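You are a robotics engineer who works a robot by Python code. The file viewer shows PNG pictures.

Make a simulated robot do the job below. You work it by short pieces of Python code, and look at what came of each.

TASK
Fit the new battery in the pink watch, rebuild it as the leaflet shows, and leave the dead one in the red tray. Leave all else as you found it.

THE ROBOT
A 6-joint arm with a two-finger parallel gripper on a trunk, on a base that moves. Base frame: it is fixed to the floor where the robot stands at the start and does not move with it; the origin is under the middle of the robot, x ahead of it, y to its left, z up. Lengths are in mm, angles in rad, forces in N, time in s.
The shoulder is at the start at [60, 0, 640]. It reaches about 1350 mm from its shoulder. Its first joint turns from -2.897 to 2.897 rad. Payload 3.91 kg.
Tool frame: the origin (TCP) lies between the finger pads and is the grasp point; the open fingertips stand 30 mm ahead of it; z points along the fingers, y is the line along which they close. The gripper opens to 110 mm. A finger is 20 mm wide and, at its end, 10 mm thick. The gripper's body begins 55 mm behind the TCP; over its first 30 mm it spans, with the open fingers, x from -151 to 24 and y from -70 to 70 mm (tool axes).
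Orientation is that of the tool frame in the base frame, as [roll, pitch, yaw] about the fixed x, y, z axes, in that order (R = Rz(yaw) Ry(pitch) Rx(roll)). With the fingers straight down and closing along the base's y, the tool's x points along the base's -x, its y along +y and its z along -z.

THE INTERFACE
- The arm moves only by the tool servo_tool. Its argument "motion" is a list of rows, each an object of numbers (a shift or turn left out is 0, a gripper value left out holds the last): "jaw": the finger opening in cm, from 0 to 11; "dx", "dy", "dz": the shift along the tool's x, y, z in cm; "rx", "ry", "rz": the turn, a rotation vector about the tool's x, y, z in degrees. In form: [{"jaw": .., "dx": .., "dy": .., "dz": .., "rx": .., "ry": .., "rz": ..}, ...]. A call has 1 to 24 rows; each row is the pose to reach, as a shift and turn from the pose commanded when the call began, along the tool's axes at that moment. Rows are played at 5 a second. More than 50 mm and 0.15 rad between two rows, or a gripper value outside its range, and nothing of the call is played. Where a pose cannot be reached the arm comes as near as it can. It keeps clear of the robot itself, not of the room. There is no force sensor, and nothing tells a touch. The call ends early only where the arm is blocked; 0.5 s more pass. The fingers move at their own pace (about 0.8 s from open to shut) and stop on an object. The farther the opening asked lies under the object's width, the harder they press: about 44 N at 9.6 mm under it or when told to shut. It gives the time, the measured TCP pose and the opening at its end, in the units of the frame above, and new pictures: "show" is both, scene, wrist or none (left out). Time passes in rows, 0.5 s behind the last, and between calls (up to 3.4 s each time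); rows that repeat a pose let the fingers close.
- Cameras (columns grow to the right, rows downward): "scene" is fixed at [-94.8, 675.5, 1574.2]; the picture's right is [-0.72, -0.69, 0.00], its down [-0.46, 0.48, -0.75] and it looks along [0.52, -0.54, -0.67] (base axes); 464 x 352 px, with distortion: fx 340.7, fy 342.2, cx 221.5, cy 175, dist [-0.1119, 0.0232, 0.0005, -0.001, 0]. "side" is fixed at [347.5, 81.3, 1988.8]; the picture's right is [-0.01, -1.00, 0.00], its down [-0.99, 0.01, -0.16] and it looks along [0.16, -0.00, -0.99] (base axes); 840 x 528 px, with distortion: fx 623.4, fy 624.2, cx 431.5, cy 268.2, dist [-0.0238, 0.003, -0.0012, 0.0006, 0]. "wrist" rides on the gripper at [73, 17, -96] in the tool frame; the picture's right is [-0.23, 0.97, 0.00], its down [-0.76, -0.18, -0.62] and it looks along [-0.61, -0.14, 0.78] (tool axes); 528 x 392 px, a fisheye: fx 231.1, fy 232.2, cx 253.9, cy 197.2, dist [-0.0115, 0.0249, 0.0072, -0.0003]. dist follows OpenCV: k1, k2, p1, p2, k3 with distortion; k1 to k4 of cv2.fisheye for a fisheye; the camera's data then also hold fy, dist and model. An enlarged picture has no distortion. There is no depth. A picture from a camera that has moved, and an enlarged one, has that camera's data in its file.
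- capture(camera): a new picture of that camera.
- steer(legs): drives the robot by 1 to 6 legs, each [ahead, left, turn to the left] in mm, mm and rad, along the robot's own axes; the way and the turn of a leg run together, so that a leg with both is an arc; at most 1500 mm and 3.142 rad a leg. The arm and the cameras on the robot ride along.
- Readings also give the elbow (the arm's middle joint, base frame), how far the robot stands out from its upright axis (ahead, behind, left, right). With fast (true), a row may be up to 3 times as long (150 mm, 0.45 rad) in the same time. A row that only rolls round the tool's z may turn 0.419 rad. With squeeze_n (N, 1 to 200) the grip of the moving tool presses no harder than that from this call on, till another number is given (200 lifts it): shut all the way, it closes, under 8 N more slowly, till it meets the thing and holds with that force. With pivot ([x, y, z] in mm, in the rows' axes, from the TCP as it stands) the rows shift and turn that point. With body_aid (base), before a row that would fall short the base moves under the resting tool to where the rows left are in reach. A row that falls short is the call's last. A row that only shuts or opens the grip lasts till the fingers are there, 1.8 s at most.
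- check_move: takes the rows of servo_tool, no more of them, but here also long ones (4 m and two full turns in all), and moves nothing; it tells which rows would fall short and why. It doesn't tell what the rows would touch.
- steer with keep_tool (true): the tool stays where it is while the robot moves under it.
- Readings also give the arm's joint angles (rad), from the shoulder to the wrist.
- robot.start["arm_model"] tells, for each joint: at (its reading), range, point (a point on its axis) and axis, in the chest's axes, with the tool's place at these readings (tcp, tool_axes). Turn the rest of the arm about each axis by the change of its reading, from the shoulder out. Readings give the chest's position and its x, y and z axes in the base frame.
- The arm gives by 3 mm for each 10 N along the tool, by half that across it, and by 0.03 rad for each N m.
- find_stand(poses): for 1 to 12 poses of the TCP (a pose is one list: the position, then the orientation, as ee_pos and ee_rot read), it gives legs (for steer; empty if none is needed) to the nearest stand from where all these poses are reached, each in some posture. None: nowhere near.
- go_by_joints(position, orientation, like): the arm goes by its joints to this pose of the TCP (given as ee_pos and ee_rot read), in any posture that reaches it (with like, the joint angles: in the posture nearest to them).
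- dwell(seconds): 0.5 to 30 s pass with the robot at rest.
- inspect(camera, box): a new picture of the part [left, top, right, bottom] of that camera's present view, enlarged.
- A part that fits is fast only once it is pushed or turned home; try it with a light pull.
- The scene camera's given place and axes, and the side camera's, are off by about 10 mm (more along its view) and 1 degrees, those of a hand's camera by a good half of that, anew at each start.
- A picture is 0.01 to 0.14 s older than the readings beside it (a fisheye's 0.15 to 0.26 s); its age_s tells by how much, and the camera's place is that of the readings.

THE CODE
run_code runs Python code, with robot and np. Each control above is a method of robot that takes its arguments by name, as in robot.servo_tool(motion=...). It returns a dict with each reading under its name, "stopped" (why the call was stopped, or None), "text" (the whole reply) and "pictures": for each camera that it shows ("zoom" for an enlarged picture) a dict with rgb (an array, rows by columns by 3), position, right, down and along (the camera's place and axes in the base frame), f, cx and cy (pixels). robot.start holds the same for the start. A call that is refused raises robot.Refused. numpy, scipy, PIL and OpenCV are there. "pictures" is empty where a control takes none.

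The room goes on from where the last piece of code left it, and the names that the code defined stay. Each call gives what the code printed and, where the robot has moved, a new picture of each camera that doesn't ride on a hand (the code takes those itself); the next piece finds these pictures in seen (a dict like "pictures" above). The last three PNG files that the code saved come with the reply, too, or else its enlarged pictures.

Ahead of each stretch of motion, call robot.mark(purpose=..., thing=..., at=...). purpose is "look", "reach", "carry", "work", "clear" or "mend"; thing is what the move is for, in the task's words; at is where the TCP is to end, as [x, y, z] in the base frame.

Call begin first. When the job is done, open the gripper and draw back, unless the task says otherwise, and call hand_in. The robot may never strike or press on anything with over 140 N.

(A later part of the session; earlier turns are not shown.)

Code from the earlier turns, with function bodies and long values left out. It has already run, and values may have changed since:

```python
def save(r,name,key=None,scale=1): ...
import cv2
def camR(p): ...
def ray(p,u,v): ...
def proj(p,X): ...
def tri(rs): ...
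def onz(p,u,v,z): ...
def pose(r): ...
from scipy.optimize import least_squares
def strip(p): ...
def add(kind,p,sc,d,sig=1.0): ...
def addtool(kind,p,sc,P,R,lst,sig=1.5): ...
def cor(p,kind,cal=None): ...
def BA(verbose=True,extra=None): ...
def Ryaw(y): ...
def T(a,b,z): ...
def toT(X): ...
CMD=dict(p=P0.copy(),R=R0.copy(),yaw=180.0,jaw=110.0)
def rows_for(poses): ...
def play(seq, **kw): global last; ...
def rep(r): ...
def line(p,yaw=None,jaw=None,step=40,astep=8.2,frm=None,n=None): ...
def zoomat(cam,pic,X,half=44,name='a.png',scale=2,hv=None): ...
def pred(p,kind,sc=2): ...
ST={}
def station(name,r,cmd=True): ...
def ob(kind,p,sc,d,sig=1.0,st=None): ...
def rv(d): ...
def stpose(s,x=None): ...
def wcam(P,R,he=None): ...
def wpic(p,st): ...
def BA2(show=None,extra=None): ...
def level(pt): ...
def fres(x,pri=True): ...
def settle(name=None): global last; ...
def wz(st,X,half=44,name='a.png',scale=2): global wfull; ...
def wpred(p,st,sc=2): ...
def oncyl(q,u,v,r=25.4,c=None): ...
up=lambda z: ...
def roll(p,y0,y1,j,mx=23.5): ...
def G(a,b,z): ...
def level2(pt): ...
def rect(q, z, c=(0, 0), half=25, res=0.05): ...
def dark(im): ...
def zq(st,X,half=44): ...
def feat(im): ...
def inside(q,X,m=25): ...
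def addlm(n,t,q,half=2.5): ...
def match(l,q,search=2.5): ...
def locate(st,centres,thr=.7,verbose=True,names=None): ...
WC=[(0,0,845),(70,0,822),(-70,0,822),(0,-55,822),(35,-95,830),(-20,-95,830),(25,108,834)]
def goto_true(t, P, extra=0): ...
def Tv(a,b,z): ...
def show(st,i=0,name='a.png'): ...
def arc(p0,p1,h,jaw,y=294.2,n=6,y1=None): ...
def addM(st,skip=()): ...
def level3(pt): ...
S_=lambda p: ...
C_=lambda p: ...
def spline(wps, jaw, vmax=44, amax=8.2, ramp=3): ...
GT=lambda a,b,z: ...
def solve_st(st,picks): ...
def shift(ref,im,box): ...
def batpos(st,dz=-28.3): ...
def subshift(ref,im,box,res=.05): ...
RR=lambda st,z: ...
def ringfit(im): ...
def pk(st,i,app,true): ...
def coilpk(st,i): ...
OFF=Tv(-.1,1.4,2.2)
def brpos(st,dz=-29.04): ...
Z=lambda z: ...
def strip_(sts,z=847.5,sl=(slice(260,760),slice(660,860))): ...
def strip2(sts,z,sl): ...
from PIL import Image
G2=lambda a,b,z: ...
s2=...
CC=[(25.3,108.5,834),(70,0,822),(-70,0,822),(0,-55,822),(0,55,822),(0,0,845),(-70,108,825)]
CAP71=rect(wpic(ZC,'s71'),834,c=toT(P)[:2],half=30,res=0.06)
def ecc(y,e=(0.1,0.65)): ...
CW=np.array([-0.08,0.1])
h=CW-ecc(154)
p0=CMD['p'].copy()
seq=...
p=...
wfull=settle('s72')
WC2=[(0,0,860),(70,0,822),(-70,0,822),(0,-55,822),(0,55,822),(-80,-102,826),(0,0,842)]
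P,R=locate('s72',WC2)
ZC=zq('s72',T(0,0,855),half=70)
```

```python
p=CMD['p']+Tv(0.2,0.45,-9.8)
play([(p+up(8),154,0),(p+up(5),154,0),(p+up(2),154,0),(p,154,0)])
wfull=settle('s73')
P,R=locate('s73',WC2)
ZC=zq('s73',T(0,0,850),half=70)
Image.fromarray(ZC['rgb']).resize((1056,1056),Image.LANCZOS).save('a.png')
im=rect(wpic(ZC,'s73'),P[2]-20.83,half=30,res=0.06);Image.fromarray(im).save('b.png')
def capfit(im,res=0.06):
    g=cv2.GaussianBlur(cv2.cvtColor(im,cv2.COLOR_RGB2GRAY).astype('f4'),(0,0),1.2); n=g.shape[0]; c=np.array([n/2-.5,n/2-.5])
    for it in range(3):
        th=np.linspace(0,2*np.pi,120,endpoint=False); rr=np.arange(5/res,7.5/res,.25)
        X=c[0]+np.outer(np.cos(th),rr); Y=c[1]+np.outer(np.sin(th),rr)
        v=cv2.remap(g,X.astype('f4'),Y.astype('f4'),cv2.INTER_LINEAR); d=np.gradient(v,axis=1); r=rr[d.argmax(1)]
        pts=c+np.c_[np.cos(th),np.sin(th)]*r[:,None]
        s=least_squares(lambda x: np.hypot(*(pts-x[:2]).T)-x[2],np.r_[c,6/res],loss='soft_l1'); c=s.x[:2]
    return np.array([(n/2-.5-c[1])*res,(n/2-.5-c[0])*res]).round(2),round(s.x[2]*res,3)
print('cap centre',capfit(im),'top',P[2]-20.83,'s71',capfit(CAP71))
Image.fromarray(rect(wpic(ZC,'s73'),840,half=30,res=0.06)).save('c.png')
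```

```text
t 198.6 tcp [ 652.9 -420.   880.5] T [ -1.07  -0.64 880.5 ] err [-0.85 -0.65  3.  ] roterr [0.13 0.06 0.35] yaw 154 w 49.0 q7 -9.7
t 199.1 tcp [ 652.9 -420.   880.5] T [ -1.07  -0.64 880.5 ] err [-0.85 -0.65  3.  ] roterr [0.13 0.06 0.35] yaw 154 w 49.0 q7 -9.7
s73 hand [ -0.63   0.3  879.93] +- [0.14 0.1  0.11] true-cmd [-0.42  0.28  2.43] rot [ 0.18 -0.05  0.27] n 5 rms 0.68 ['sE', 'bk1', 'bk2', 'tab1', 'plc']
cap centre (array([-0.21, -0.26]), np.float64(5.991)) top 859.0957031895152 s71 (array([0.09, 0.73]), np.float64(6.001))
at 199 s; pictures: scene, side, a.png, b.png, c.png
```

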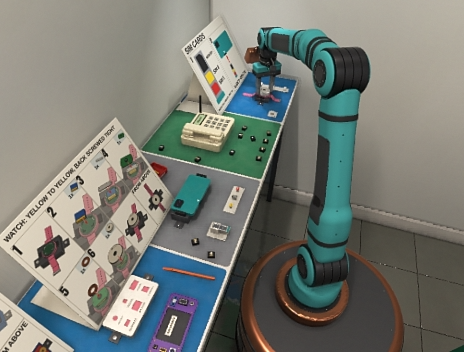

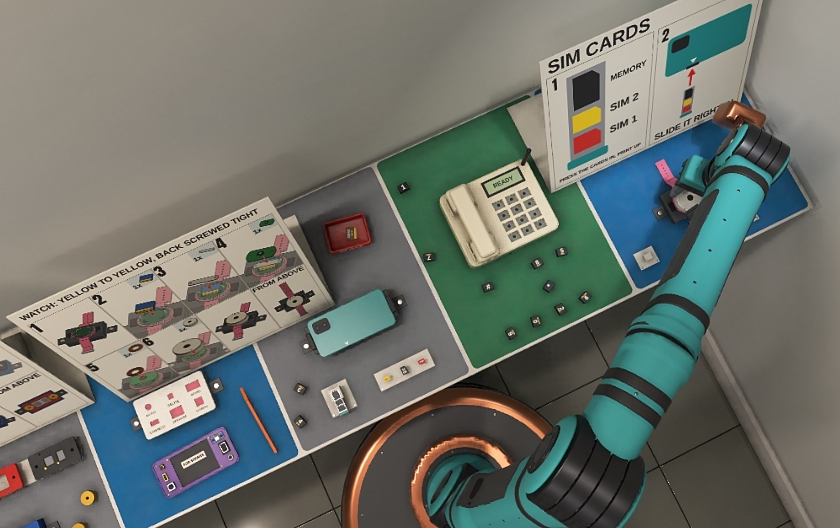

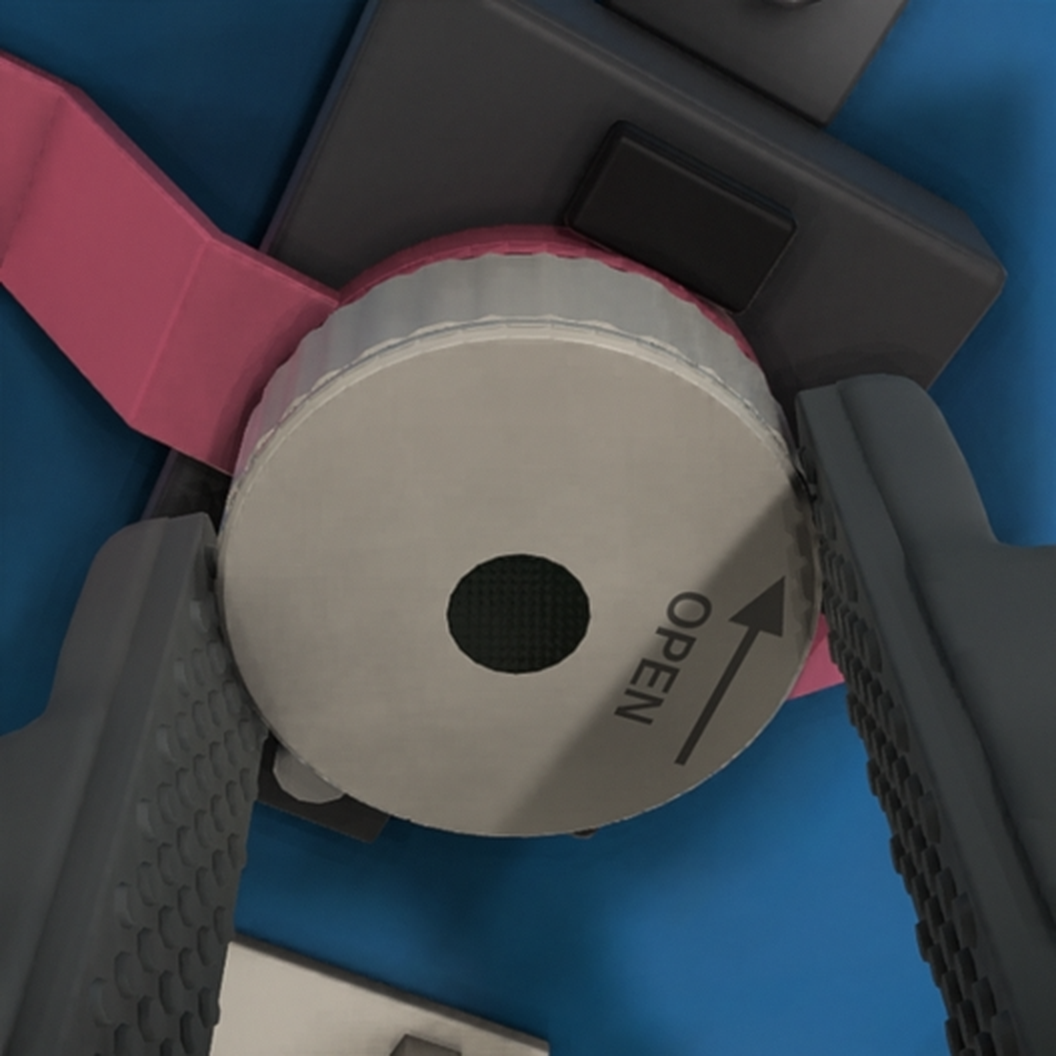

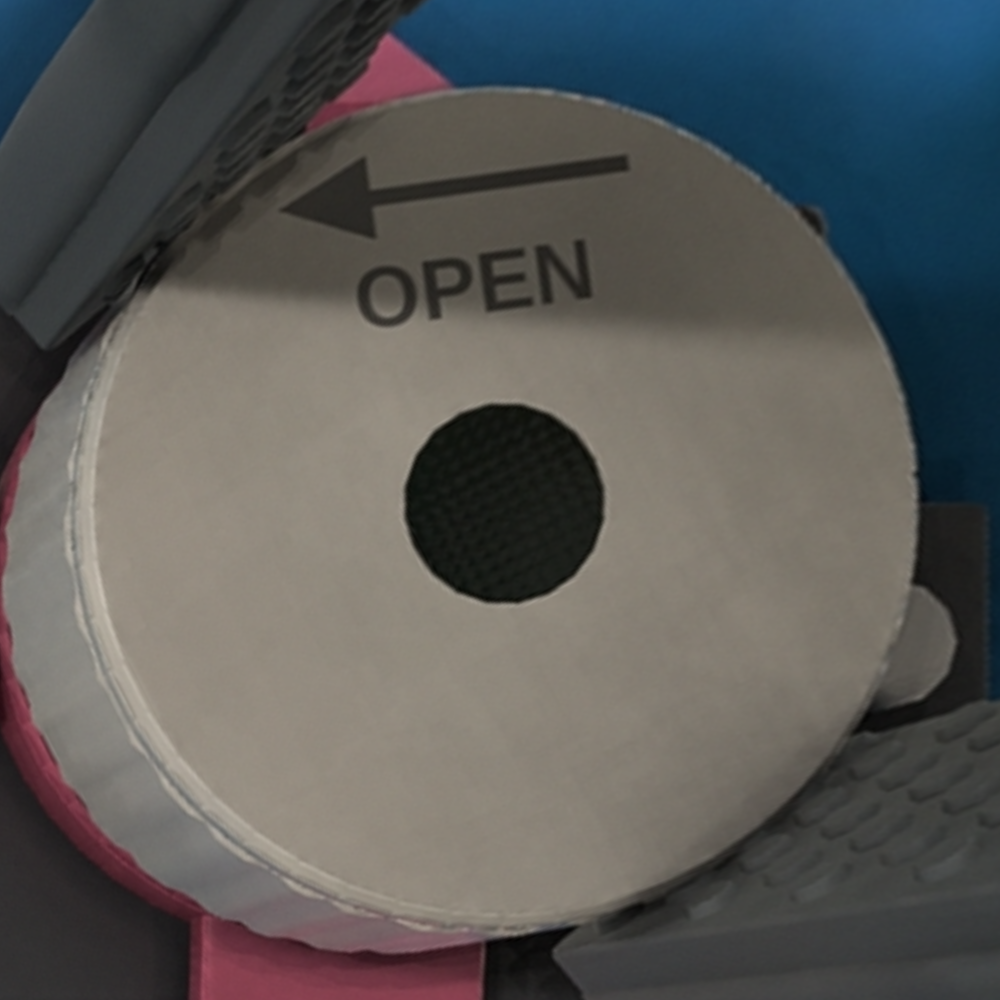

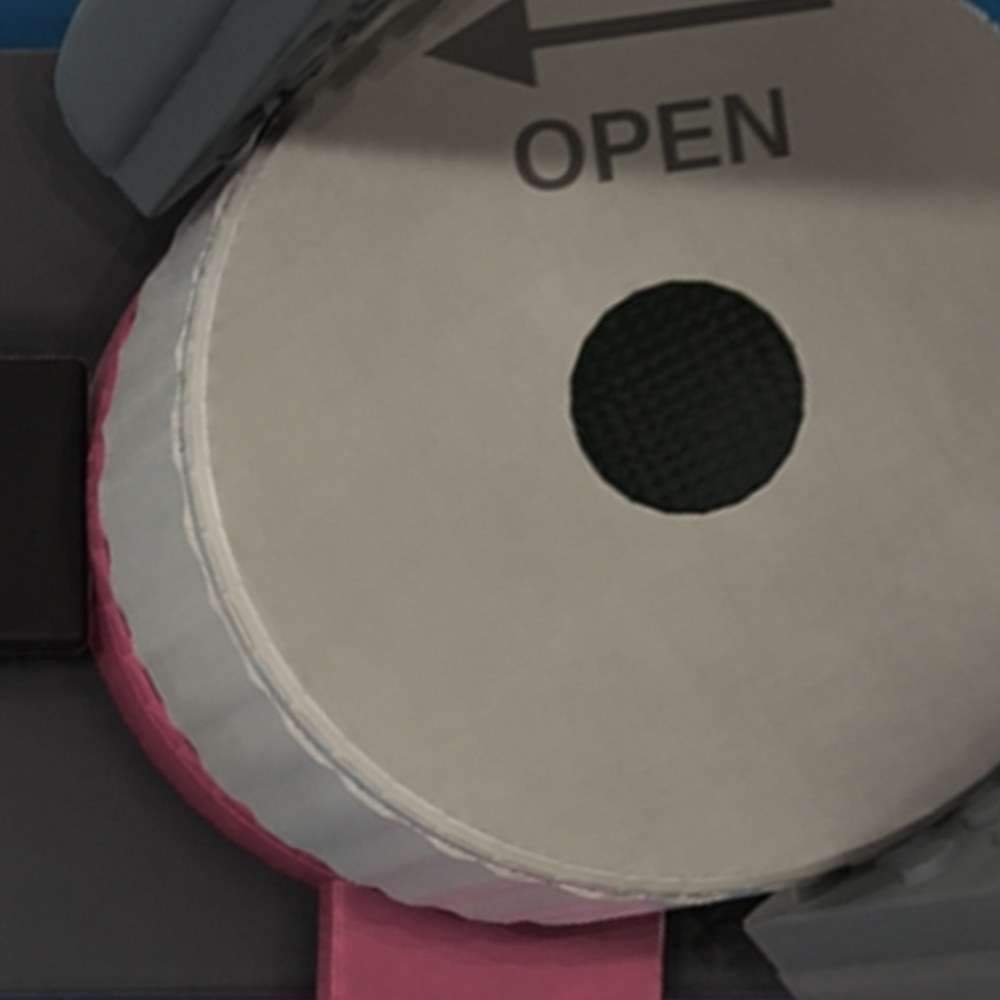

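```python
p=CMD['p']+Tv(0.1,0.25,-4.4)
play([(p+up(3.2),154,0),(p+up(2),154,0),(p+up(1),154,0),(p,154,0)])
wfull=settle('s74')
def capstate(st,dz=-20.83,cs=WC2,names=None):
    P,R=locate(st,cs,names=names)
    Z=zq(st,T(0,0,850),half=70); ZCS[st]=Z
    im=rect(wpic(Z,st),P[2]+dz,half=30,res=0.06)
    print('cap centre',capfit(im),'top',round(P[2]+dz,2)); return P,im
ZCS={}
P,im=capstate('s74')
Image.fromarray(ZCS['s74']['rgb']).resize((1056,1056),Image.LANCZOS).save('a.png'); Image.fromarray(im).save('b.png')
```

```text
t 200.2 tcp [ 653.7 -418.8  876.7] T [  0.15   0.13 876.7 ] err [ 0.27 -0.13  3.6 ] roterr [ 0.09 -0.3   0.24] yaw 154 w 49.1 q7 -9.6
t 200.7 tcp [ 653.7 -418.8  876.7] T [  0.15   0.13 876.7 ] err [ 0.27 -0.13  3.6 ] roterr [-0.02 -0.25  0.24] yaw 154 w 49.1 q7 -9.5
s74 hand [ -0.16  -0.17 876.57] +- [0.13 0.09 0.11] true-cmd [-0.04 -0.43  3.47] rot [-0.1  -0.2   0.28] n 5 rms 0.7 ['sE', 'bk1', 'bk2', 'tab1', 'plc']
cap centre (array([ 0.49, -1.04]), np.float64(5.981)) top 855.74
at 201 s; pictures: scene, side, a.png, b.png
```

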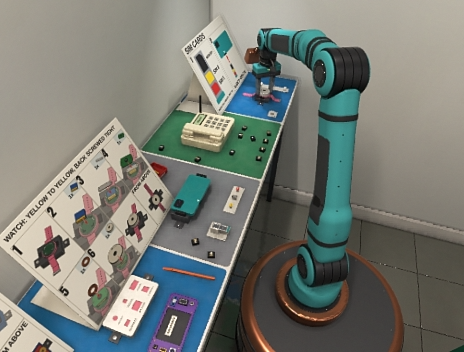

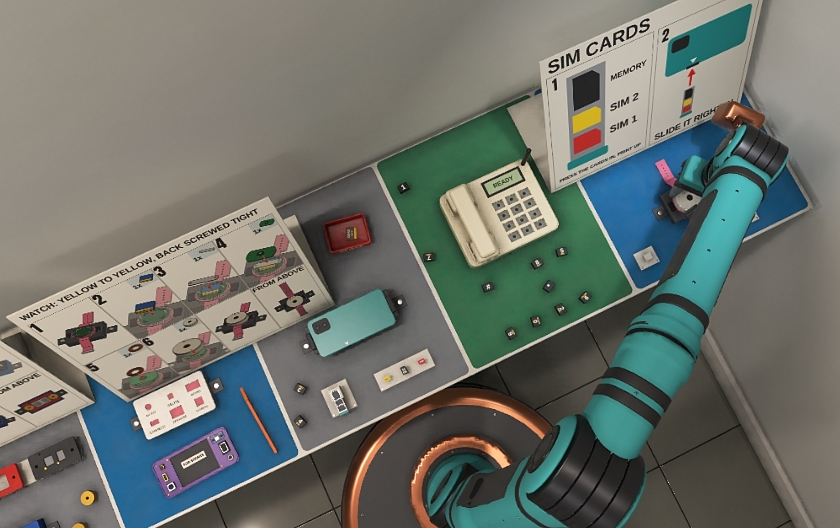

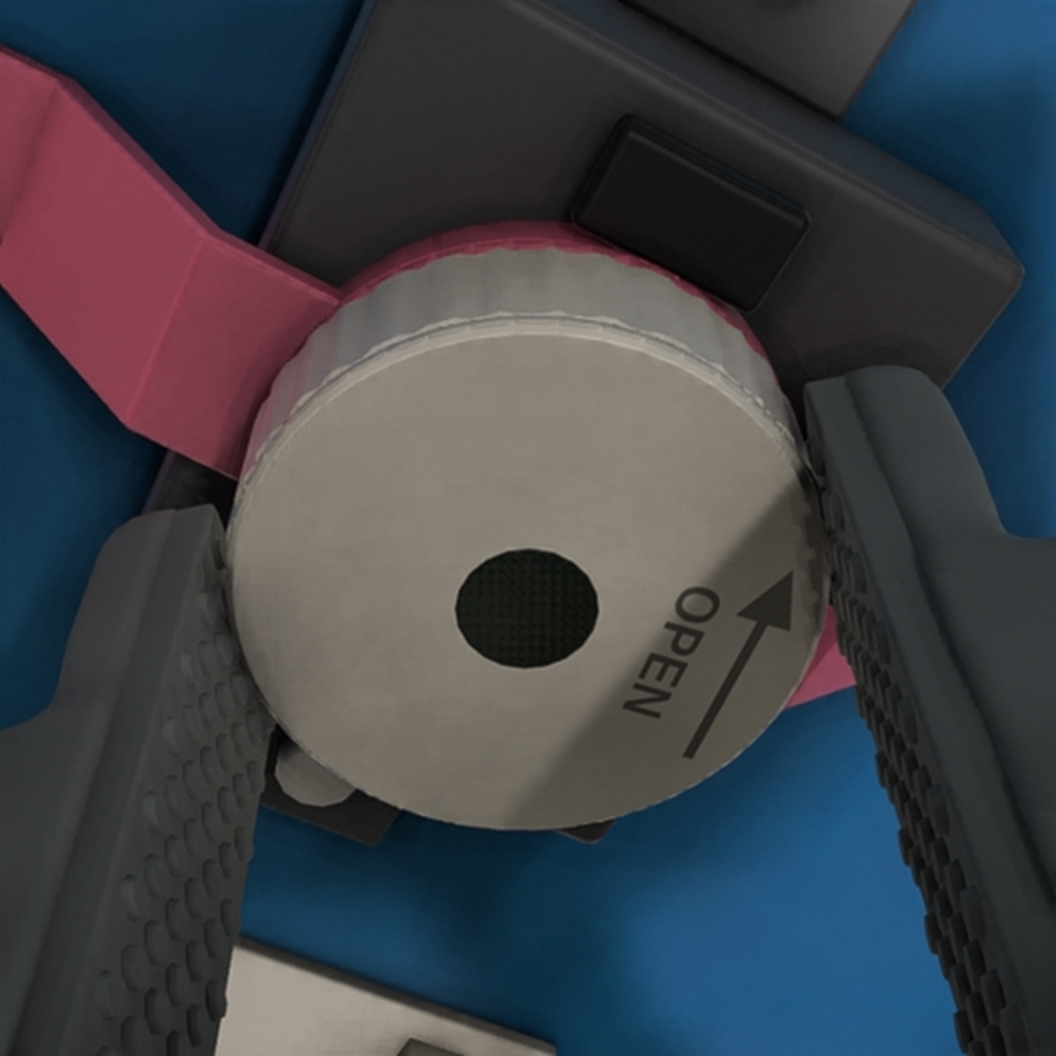

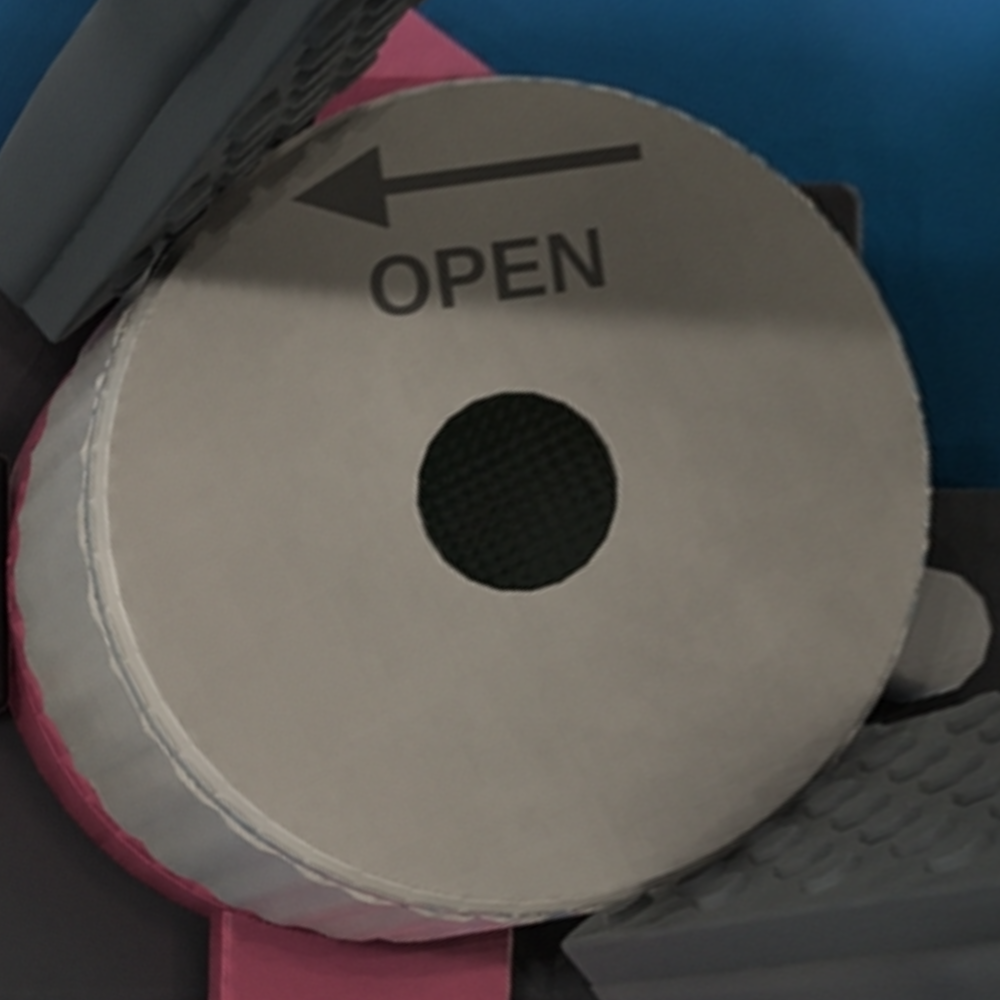

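```python
robot.mark(purpose='work',thing='watch back',at=T(0,0,876.5).tolist())
c0=toT(CMD['p']); print(c0)
seq=[]; n=21; w=np.ones(n); w[0]=w[-1]=.35; w[1]=w[-2]=.75
for s in np.cumsum(w)/w.sum():
    y=154-154*s
    off=np.array([-0.3,0.35])*(1-s)+np.array([-0.5,0.9])*s
    h=CW-ecc(y)-off
    seq.append((T(h[0],h[1],c0[2]-min(1,s*6)*0.9),y,0))
print(max(abs(np.diff([154]+[s[1] for s in seq]))), toT(seq[0][0]),toT(seq[-1][0]))
play(seq,squeeze_n=30)
wfull=settle('s75')
WC3=[(0,0,860),(70,0,822),(-70,0,822),(0,-55,822),(0,55,822),(-80,-102,826),(0,0,842),(-70,108,825)]
P,im=capstate('s75',cs=WC3)
Image.fromarray(ZCS['s75']['rgb']).resize((1056,1056),Image.LANCZOS).save('a.png'); Image.fromarray(im).save('b.png')
```

```text
[ -0.12   0.26 873.1 ]
8.020833333333357 [ -0.09   0.32 873.  ] [  0.97  -1.16 872.2 ]
t 205.4 tcp [ 654.  -419.3  876.3] T [  0.22  -0.45 876.3 ] err [-0.75  0.71  4.1 ] roterr [0.09 0.06 0.34] yaw 0.0 w 49.1 q7 144.3
t 205.9 tcp [ 654.  -419.3  876.3] T [  0.22  -0.45 876.3 ] err [-0.75  0.71  4.1 ] roterr [0.21 0.06 0.34] yaw 0.0 w 49.1 q7 144.3
s75 hand [ -0.1   -0.11 876.26] +- [0.1  0.11 0.11] true-cmd [-1.07  1.05  4.06] rot [ 0.11 -0.19  0.35] n 10 rms 1.43 ['h0', 'h1', 'h2', 'h3', 'h4', 'sE', 'bk1', 'tab1', 'tab2', 'bolt']
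cap centre (array([-0.88,  0.43]), np.float64(5.979)) top 855.43
at 206 s; pictures: scene, side, a.png, b.png
```

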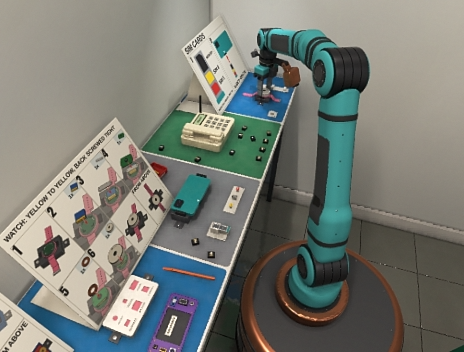

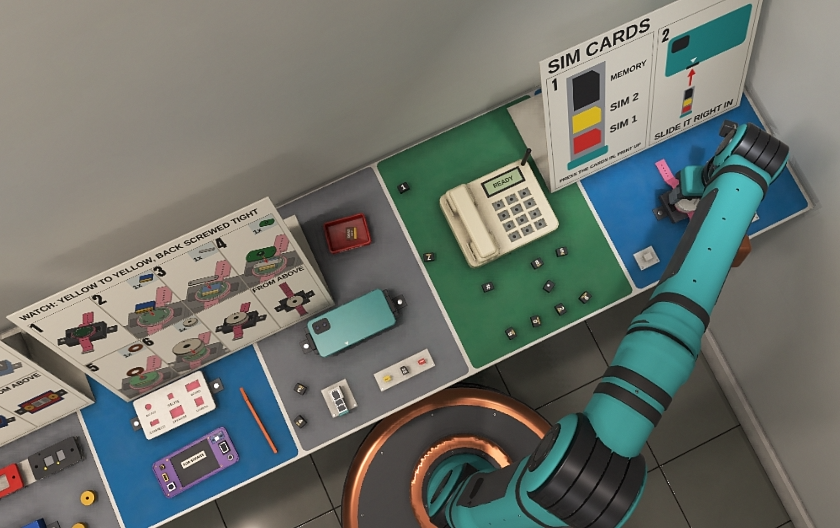

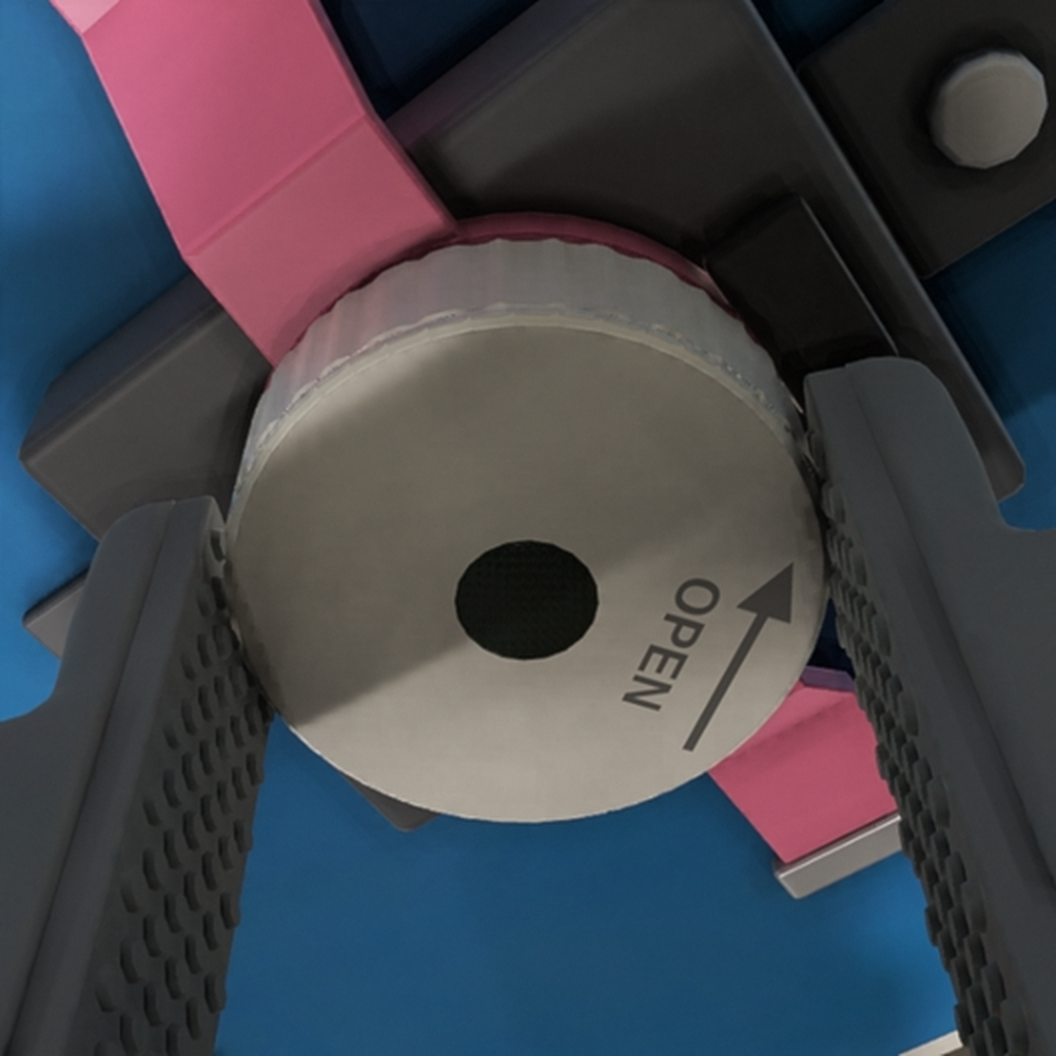

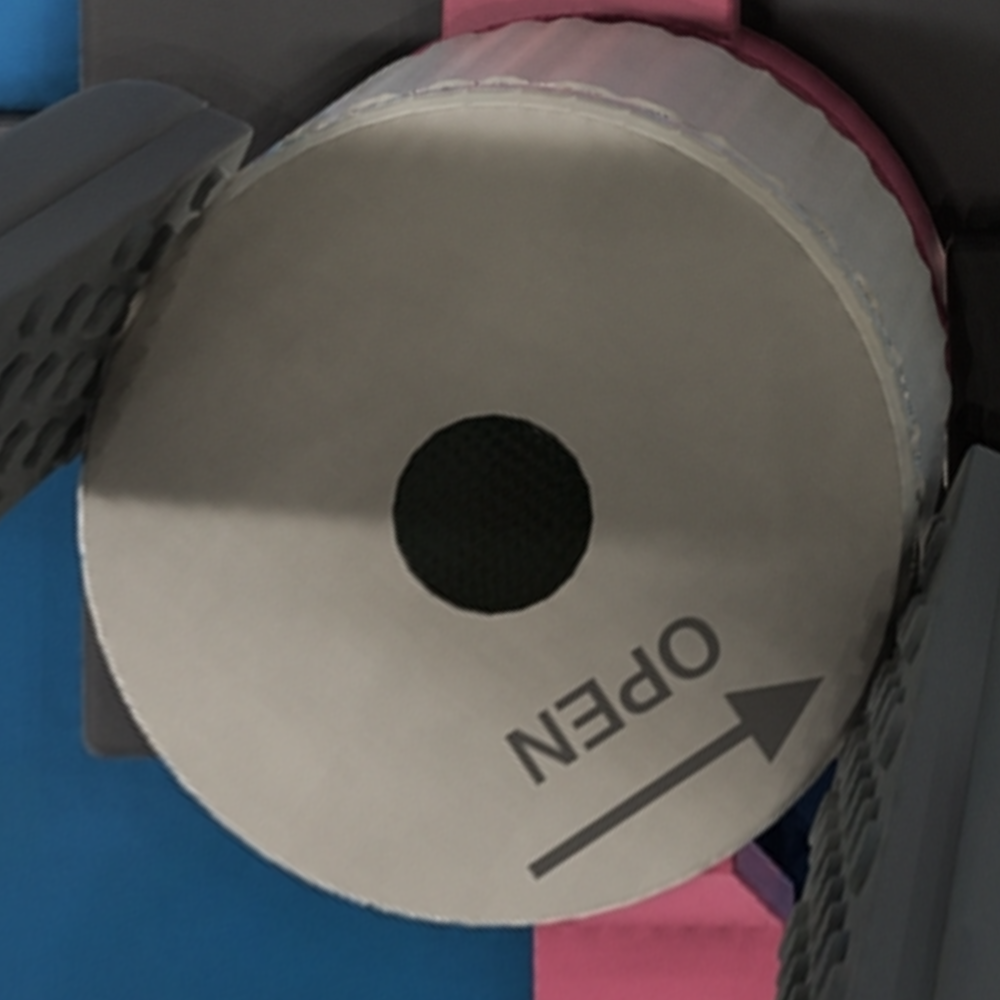

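```python
p=T(0.45,-0.95,875.8)
play([(p+up(-1.6),0,0),(p,0,0)])
wfull=settle('s76')
P,im=capstate('s76',cs=WC3)
```

```text
t 206.3 tcp [ 653.9 -419.3  876.3] T [  0.13  -0.41 876.3 ] err [-0.32  0.54  0.5 ] roterr [ 0.21 -0.06  0.34] yaw 0 w 49.1 q7 144.3
t 206.8 tcp [ 653.9 -419.3  876.3] T [  0.13  -0.41 876.3 ] err [-0.32  0.54  0.5 ] roterr [ 0.21 -0.06  0.34] yaw 0 w 49.1 q7 144.2
s76 hand [ -0.18  -0.04 876.2 ] +- [0.1  0.11 0.12] true-cmd [-0.63  0.91  0.4 ] rot [ 0.07 -0.31  0.35] n 10 rms 1.41 ['h0', 'h1', 'h2', 'h3', 'h4', 'sE', 'bk1', 'tab1', 'tab2', 'bolt']
cap centre (array([-0.91,  0.48]), np.float64(5.966)) top 855.37
at 207 s; pictures: scene, side, 878_zoom.png, 879_zoom.png, 880_zoom.png
```

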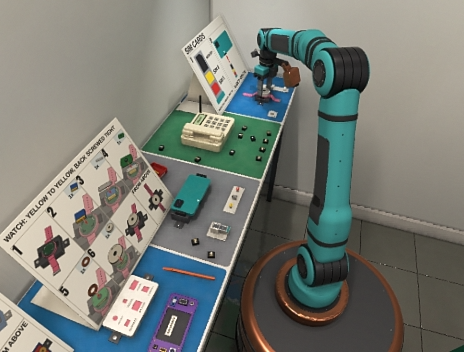

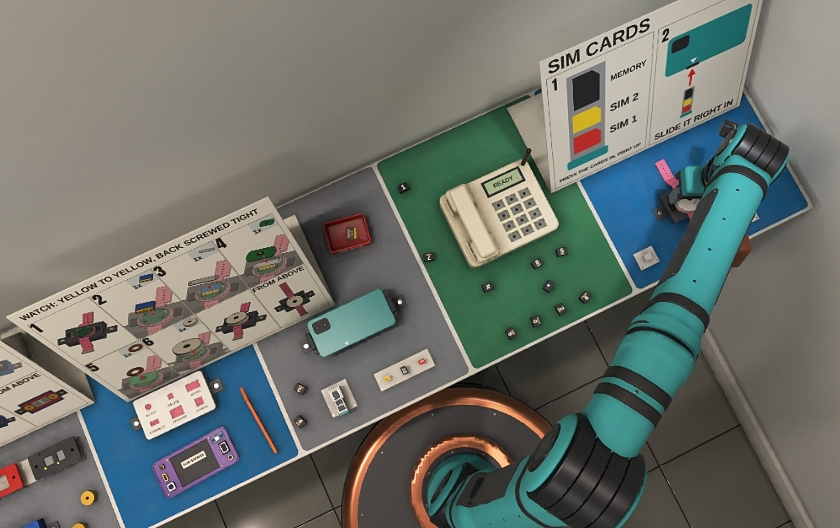

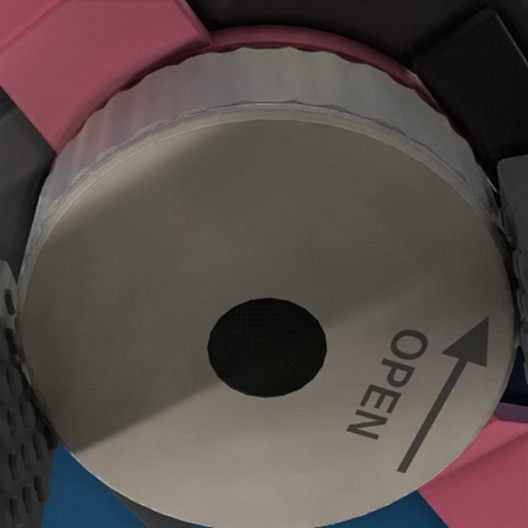

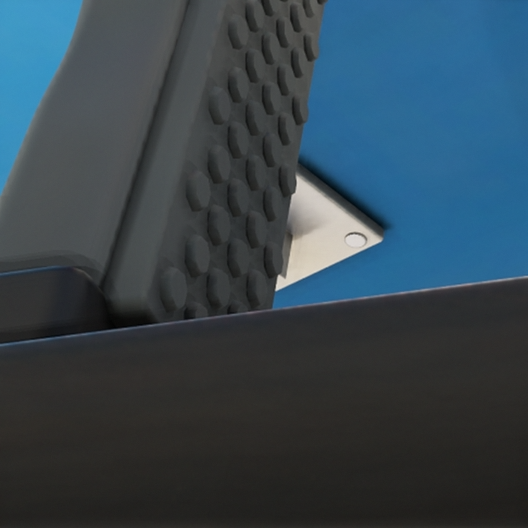

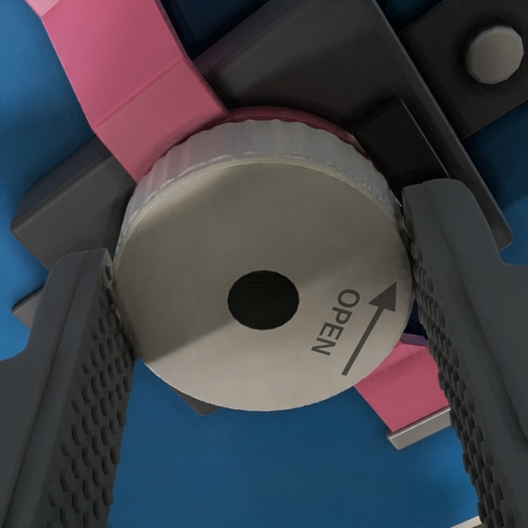

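```python
pc=T(0.35,-1.05,873.5)
play([(pc,0,0),(pc,0,62)]+roll(pc,0,298,62),squeeze_n=30)
wfull=robot.capture(camera='wrist')['pictures']['wrist']
play([(pc,298,0)])
wfull=settle('s77')
P,im=capstate('s77',dz=-19.3,cs=WC)
Image.fromarray(im).save('a.png')
pd=pc+up(-1.2)
play([(pd,292,0)]+roll(pd,292,0,0))
wfull=settle('s78')
P,im=capstate('s78',dz=-19.3,cs=WC3)
Image.fromarray(im).save('b.png')
```

```text
t 211.4 tcp [ 653.1 -419.   876.1] T [ -0.47   0.19 876.1 ] err [-0.82  1.24  2.6 ] roterr [-0.01 -0.11  0.46] yaw 298.0 w 62.4 q7 -153.7
t 212.2 tcp [ 653.2 -417.8  875.6] T [  0.11   1.25 875.6 ] err [-0.24  2.3   2.1 ] roterr [0.09 0.07 0.12] yaw 298 w 49.4 q7 -153.3
t 212.7 tcp [ 653.2 -417.8  875.6] T [  0.11   1.25 875.6 ] err [-0.24  2.3   2.1 ] roterr [0.09 0.07 0.01] yaw 298 w 49.0 q7 -153.3
s77 hand [ -0.04   0.55 875.68] +- [0.08 0.08 0.07] true-cmd [-0.39  1.6   2.18] rot [0.09 0.02 0.02] n 11 rms 0.15 ['h0', 'h1', 'h2', 'h3', 'h4', 'sE', 'bk1', 'bk2', 'tab1', 'tab2', 'bolt']
cap centre (array([-0.03,  0.21]), np.float64(5.958)) top 856.38
t 216.9 tcp [ 653.4 -419.3  874.3] T [ -0.32  -0.2  874.3 ] err [-0.67  0.85  2.  ] roterr [0.21 0.23 0.23] yaw 0.0 w 49.0 q7 144.4
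t 217.4 tcp [ 653.4 -419.3  874.3] T [ -0.32  -0.2  874.3 ] err [-0.67  0.85  2.  ] roterr [0.21 0.23 0.23] yaw 0.0 w 49.0 q7 144.4
s78 hand [ -0.64   0.28 875.04] +- [0.11 0.11 0.12] true-cmd [-0.99  1.33  2.74] rot [ 0.12 -0.17  0.19] n 10 rms 1.38 ['h0', 'h1', 'h2', 'h3', 'h4', 'sE', 'bk1', 'tab1', 'tab2', 'bolt']
cap centre (array([-0.25,  0.19]), np.float64(5.919)) top 855.74
at 217 s; pictures: scene, side, a.png, b.png
```

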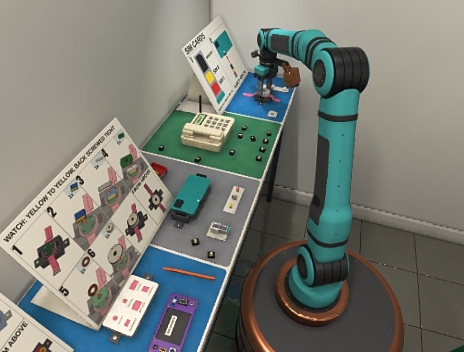

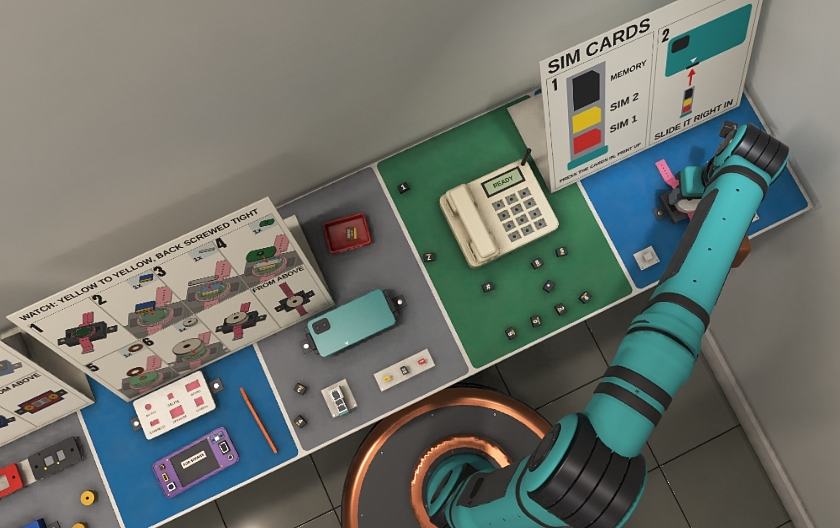

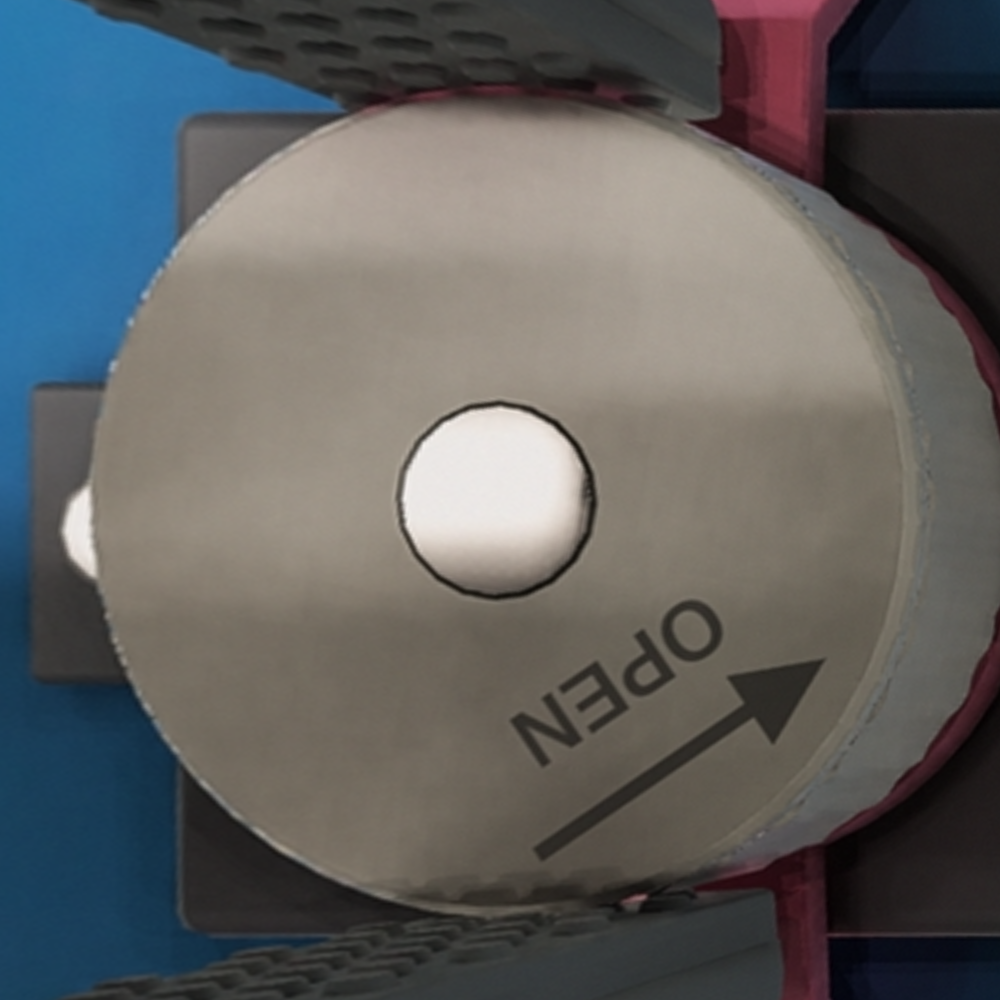

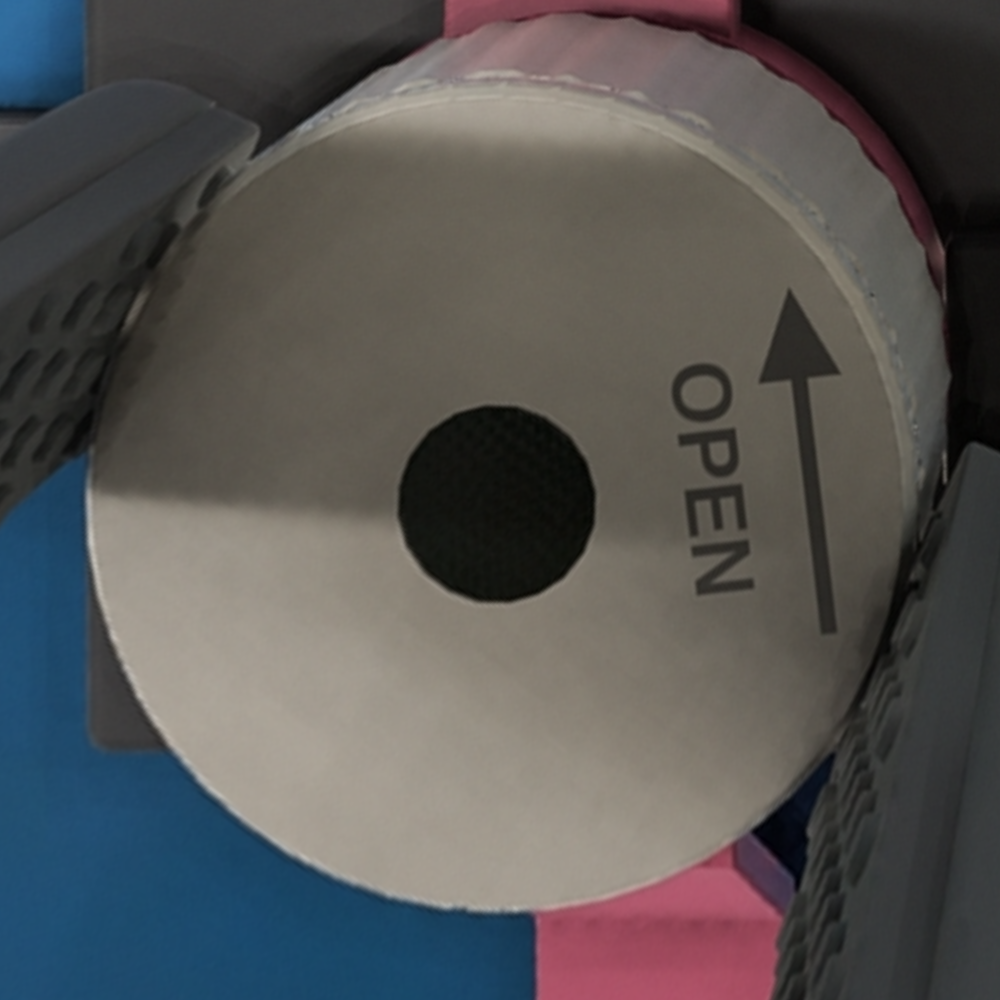

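```python
def arrow(im,res=0.06):
    # direction of the arrow, picture angle (deg, ccw from right); 180 = as found
    g=cv2.cvtColor(im,cv2.COLOR_RGB2GRAY).astype('f4'); d=np.log(cv2.GaussianBlur(g,(0,0),1.5)+5)-np.log(cv2.medianBlur(g.astype('u1'),101).astype('f4')+5)
    c,_=capfit(im); cx,cy=499.5-c[1]/res,499.5-c[0]/res
    pol=cv2.warpPolar(np.minimum(d,0),(400,3600),(cx,cy),400,cv2.WARP_POLAR_LINEAR|cv2.INTER_LINEAR)[:,160:380]
    return pol
REFP=arrow(rect(wpic(ZCS['s78'],'s78'),stpose(ST['s78'])[0][2]-19.3,half=30,res=0.06)); 
def capang(im):
    p=arrow(im); c=np.fft.irfft((np.fft.rfft(p,axis=0)*np.conj(np.fft.rfft(REFP,axis=0))).sum(1)); return round((96.3-c.argmax()/10)%360,1)
pc=T(0.4,-1.3,872.9)
play([(pc,0,0),(pc,0,62)]+roll(pc,0,310,62),squeeze_n=30)
play([(pc,310,0)])
pd=pc+up(-1.0)
s=[(pd,304,0)]+roll(pd,304,80,0)[:-1]
ys=[80,72,65,58,52,46]
s+=[(pd,y,0) for y in ys]
print([round(x[1]) for x in s])
play(s)
wfull=settle('s79')
P,im=capstate('s79',dz=-19.5,cs=WC3); print('arrow',capang(im),'expected',(96.3-(310-46))%360)
Image.fromarray(im).save('b.png')
```

```text
t 222.1 tcp [ 653.9 -418.9  875.6] T [  0.3   -0.04 875.6 ] err [-0.1   1.26  2.7 ] roterr [-0.05  0.15  0.38] yaw 310.0 w 62.4 q7 -165.6
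t 223.1 tcp [ 654.2 -418.9  876. ] T [  0.57  -0.17 876.  ] err [0.17 1.13 3.1 ] roterr [-0.01  0.19 -0.02] yaw 310 w 49.1 q7 -165.1
[304, 293, 270, 248, 226, 203, 181, 158, 136, 114, 91, 80, 72, 65, 58, 52, 46]
t 227.6 tcp [ 653.2 -418.8  873.4] T [ -0.3    0.33 873.4 ] err [-0.7   1.63  1.5 ] roterr [-0.14 -0.31  0.18] yaw 46 w 49.0 q7 98.4
t 228.1 tcp [ 653.2 -418.8  873.4] T [ -0.3    0.33 873.4 ] err [-0.7   1.63  1.5 ] roterr [-0.14 -0.31  0.18] yaw 46 w 49.5 q7 98.5
s79 hand [  0.24   0.31 874.55] +- [0.12 0.1  0.13] true-cmd [-0.16  1.61  2.65] rot [-0.35 -0.38  0.22] n 9 rms 1.25 ['h0', 'h1', 'h2', 'h3', 'h4', 'sE', 'bk1', 'bk2', 'tab1']
cap centre (array([-0.15, -0.09]), np.float64(5.919)) top 855.05
arrow 192.5 expected 192.3
at 228 s; pictures: scene, side, b.png
```

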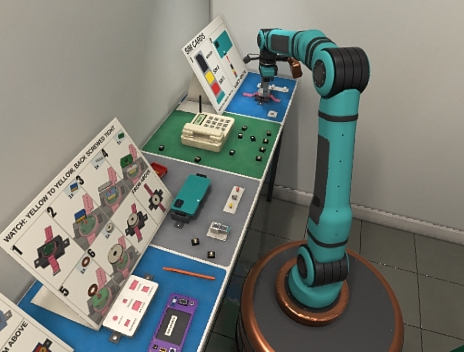

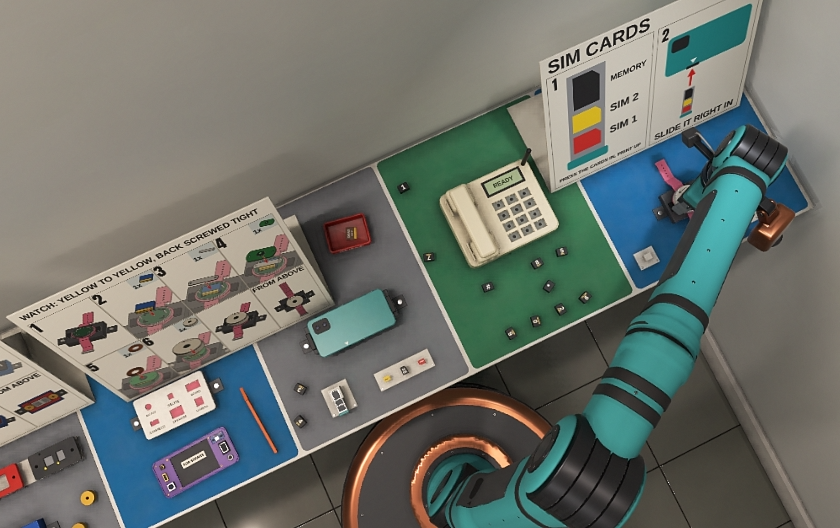

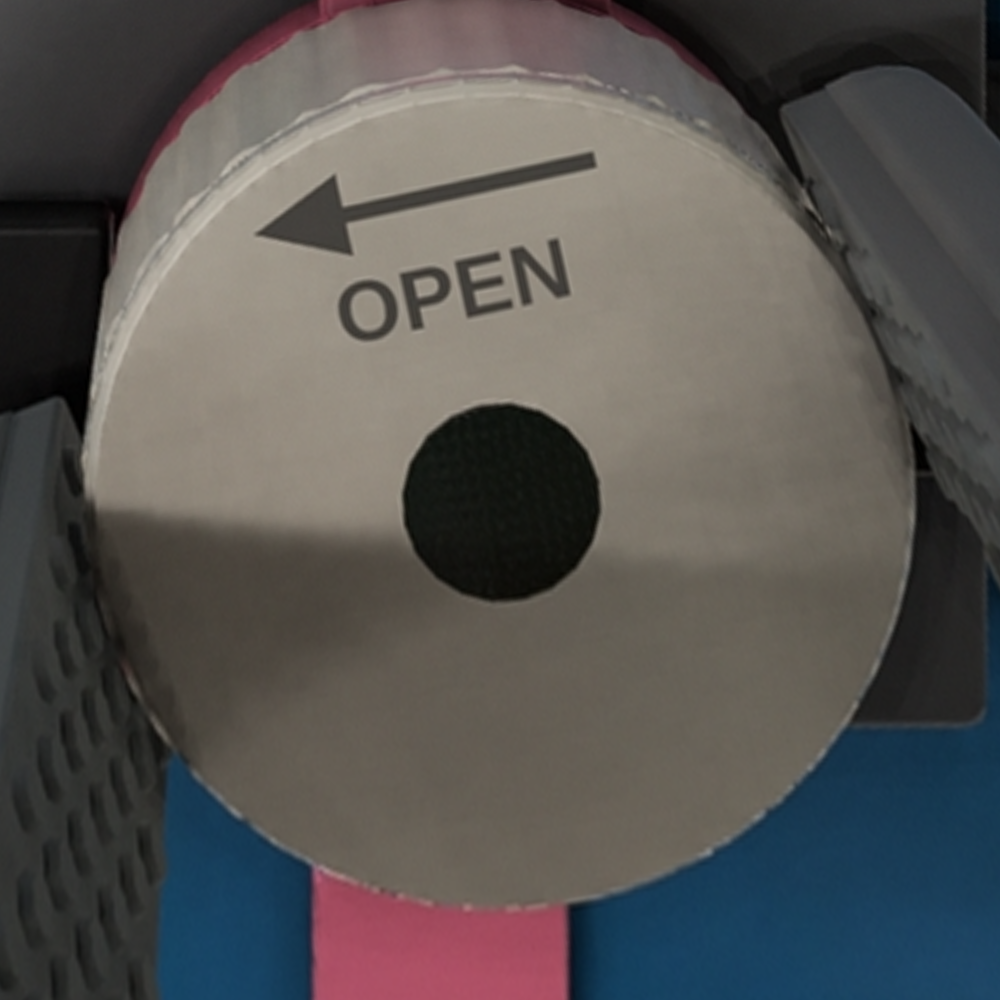

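```python
play([(pd,y,0) for y in [42,38,34,30]])
wfull=settle('s80')
P,im=capstate('s80',dz=-19.5,cs=WC3); print('arrow',capang(im),'expected',(96.3-(310-30))%360)
Image.fromarray(im).save('b.png')
```

```text
t 229.5 tcp [ 653.1 -419.4  875.4] T [ -0.64  -0.17 875.4 ] err [-1.04  1.13  3.5 ] roterr [ 0.06 -0.03  1.11] yaw 30 w 49.8 q7 113.5
t 230.0 tcp [ 653.1 -419.4  875.4] T [ -0.64  -0.17 875.4 ] err [-1.04  1.13  3.5 ] roterr [-0.05 -0.1   1.11] yaw 30 w 49.8 q7 113.5
s80 hand [ -1.12   0.   874.35] +- [0.1  0.07 0.11] true-cmd [-1.52  1.3   2.45] rot [-0.2  -0.23  1.18] n 12 rms 1.62 ['h0', 'h1', 'h2', 'h3', 'h4', 'sE', 'bk1', 'bk2', 'tab1', 'tab2', 'bolt', 'plc']
cap centre (array([-0.38,  0.04]), np.float64(5.93)) top 854.85
arrow 186.1 expected 176.3
at 230 s; pictures: scene, side, b.png
```

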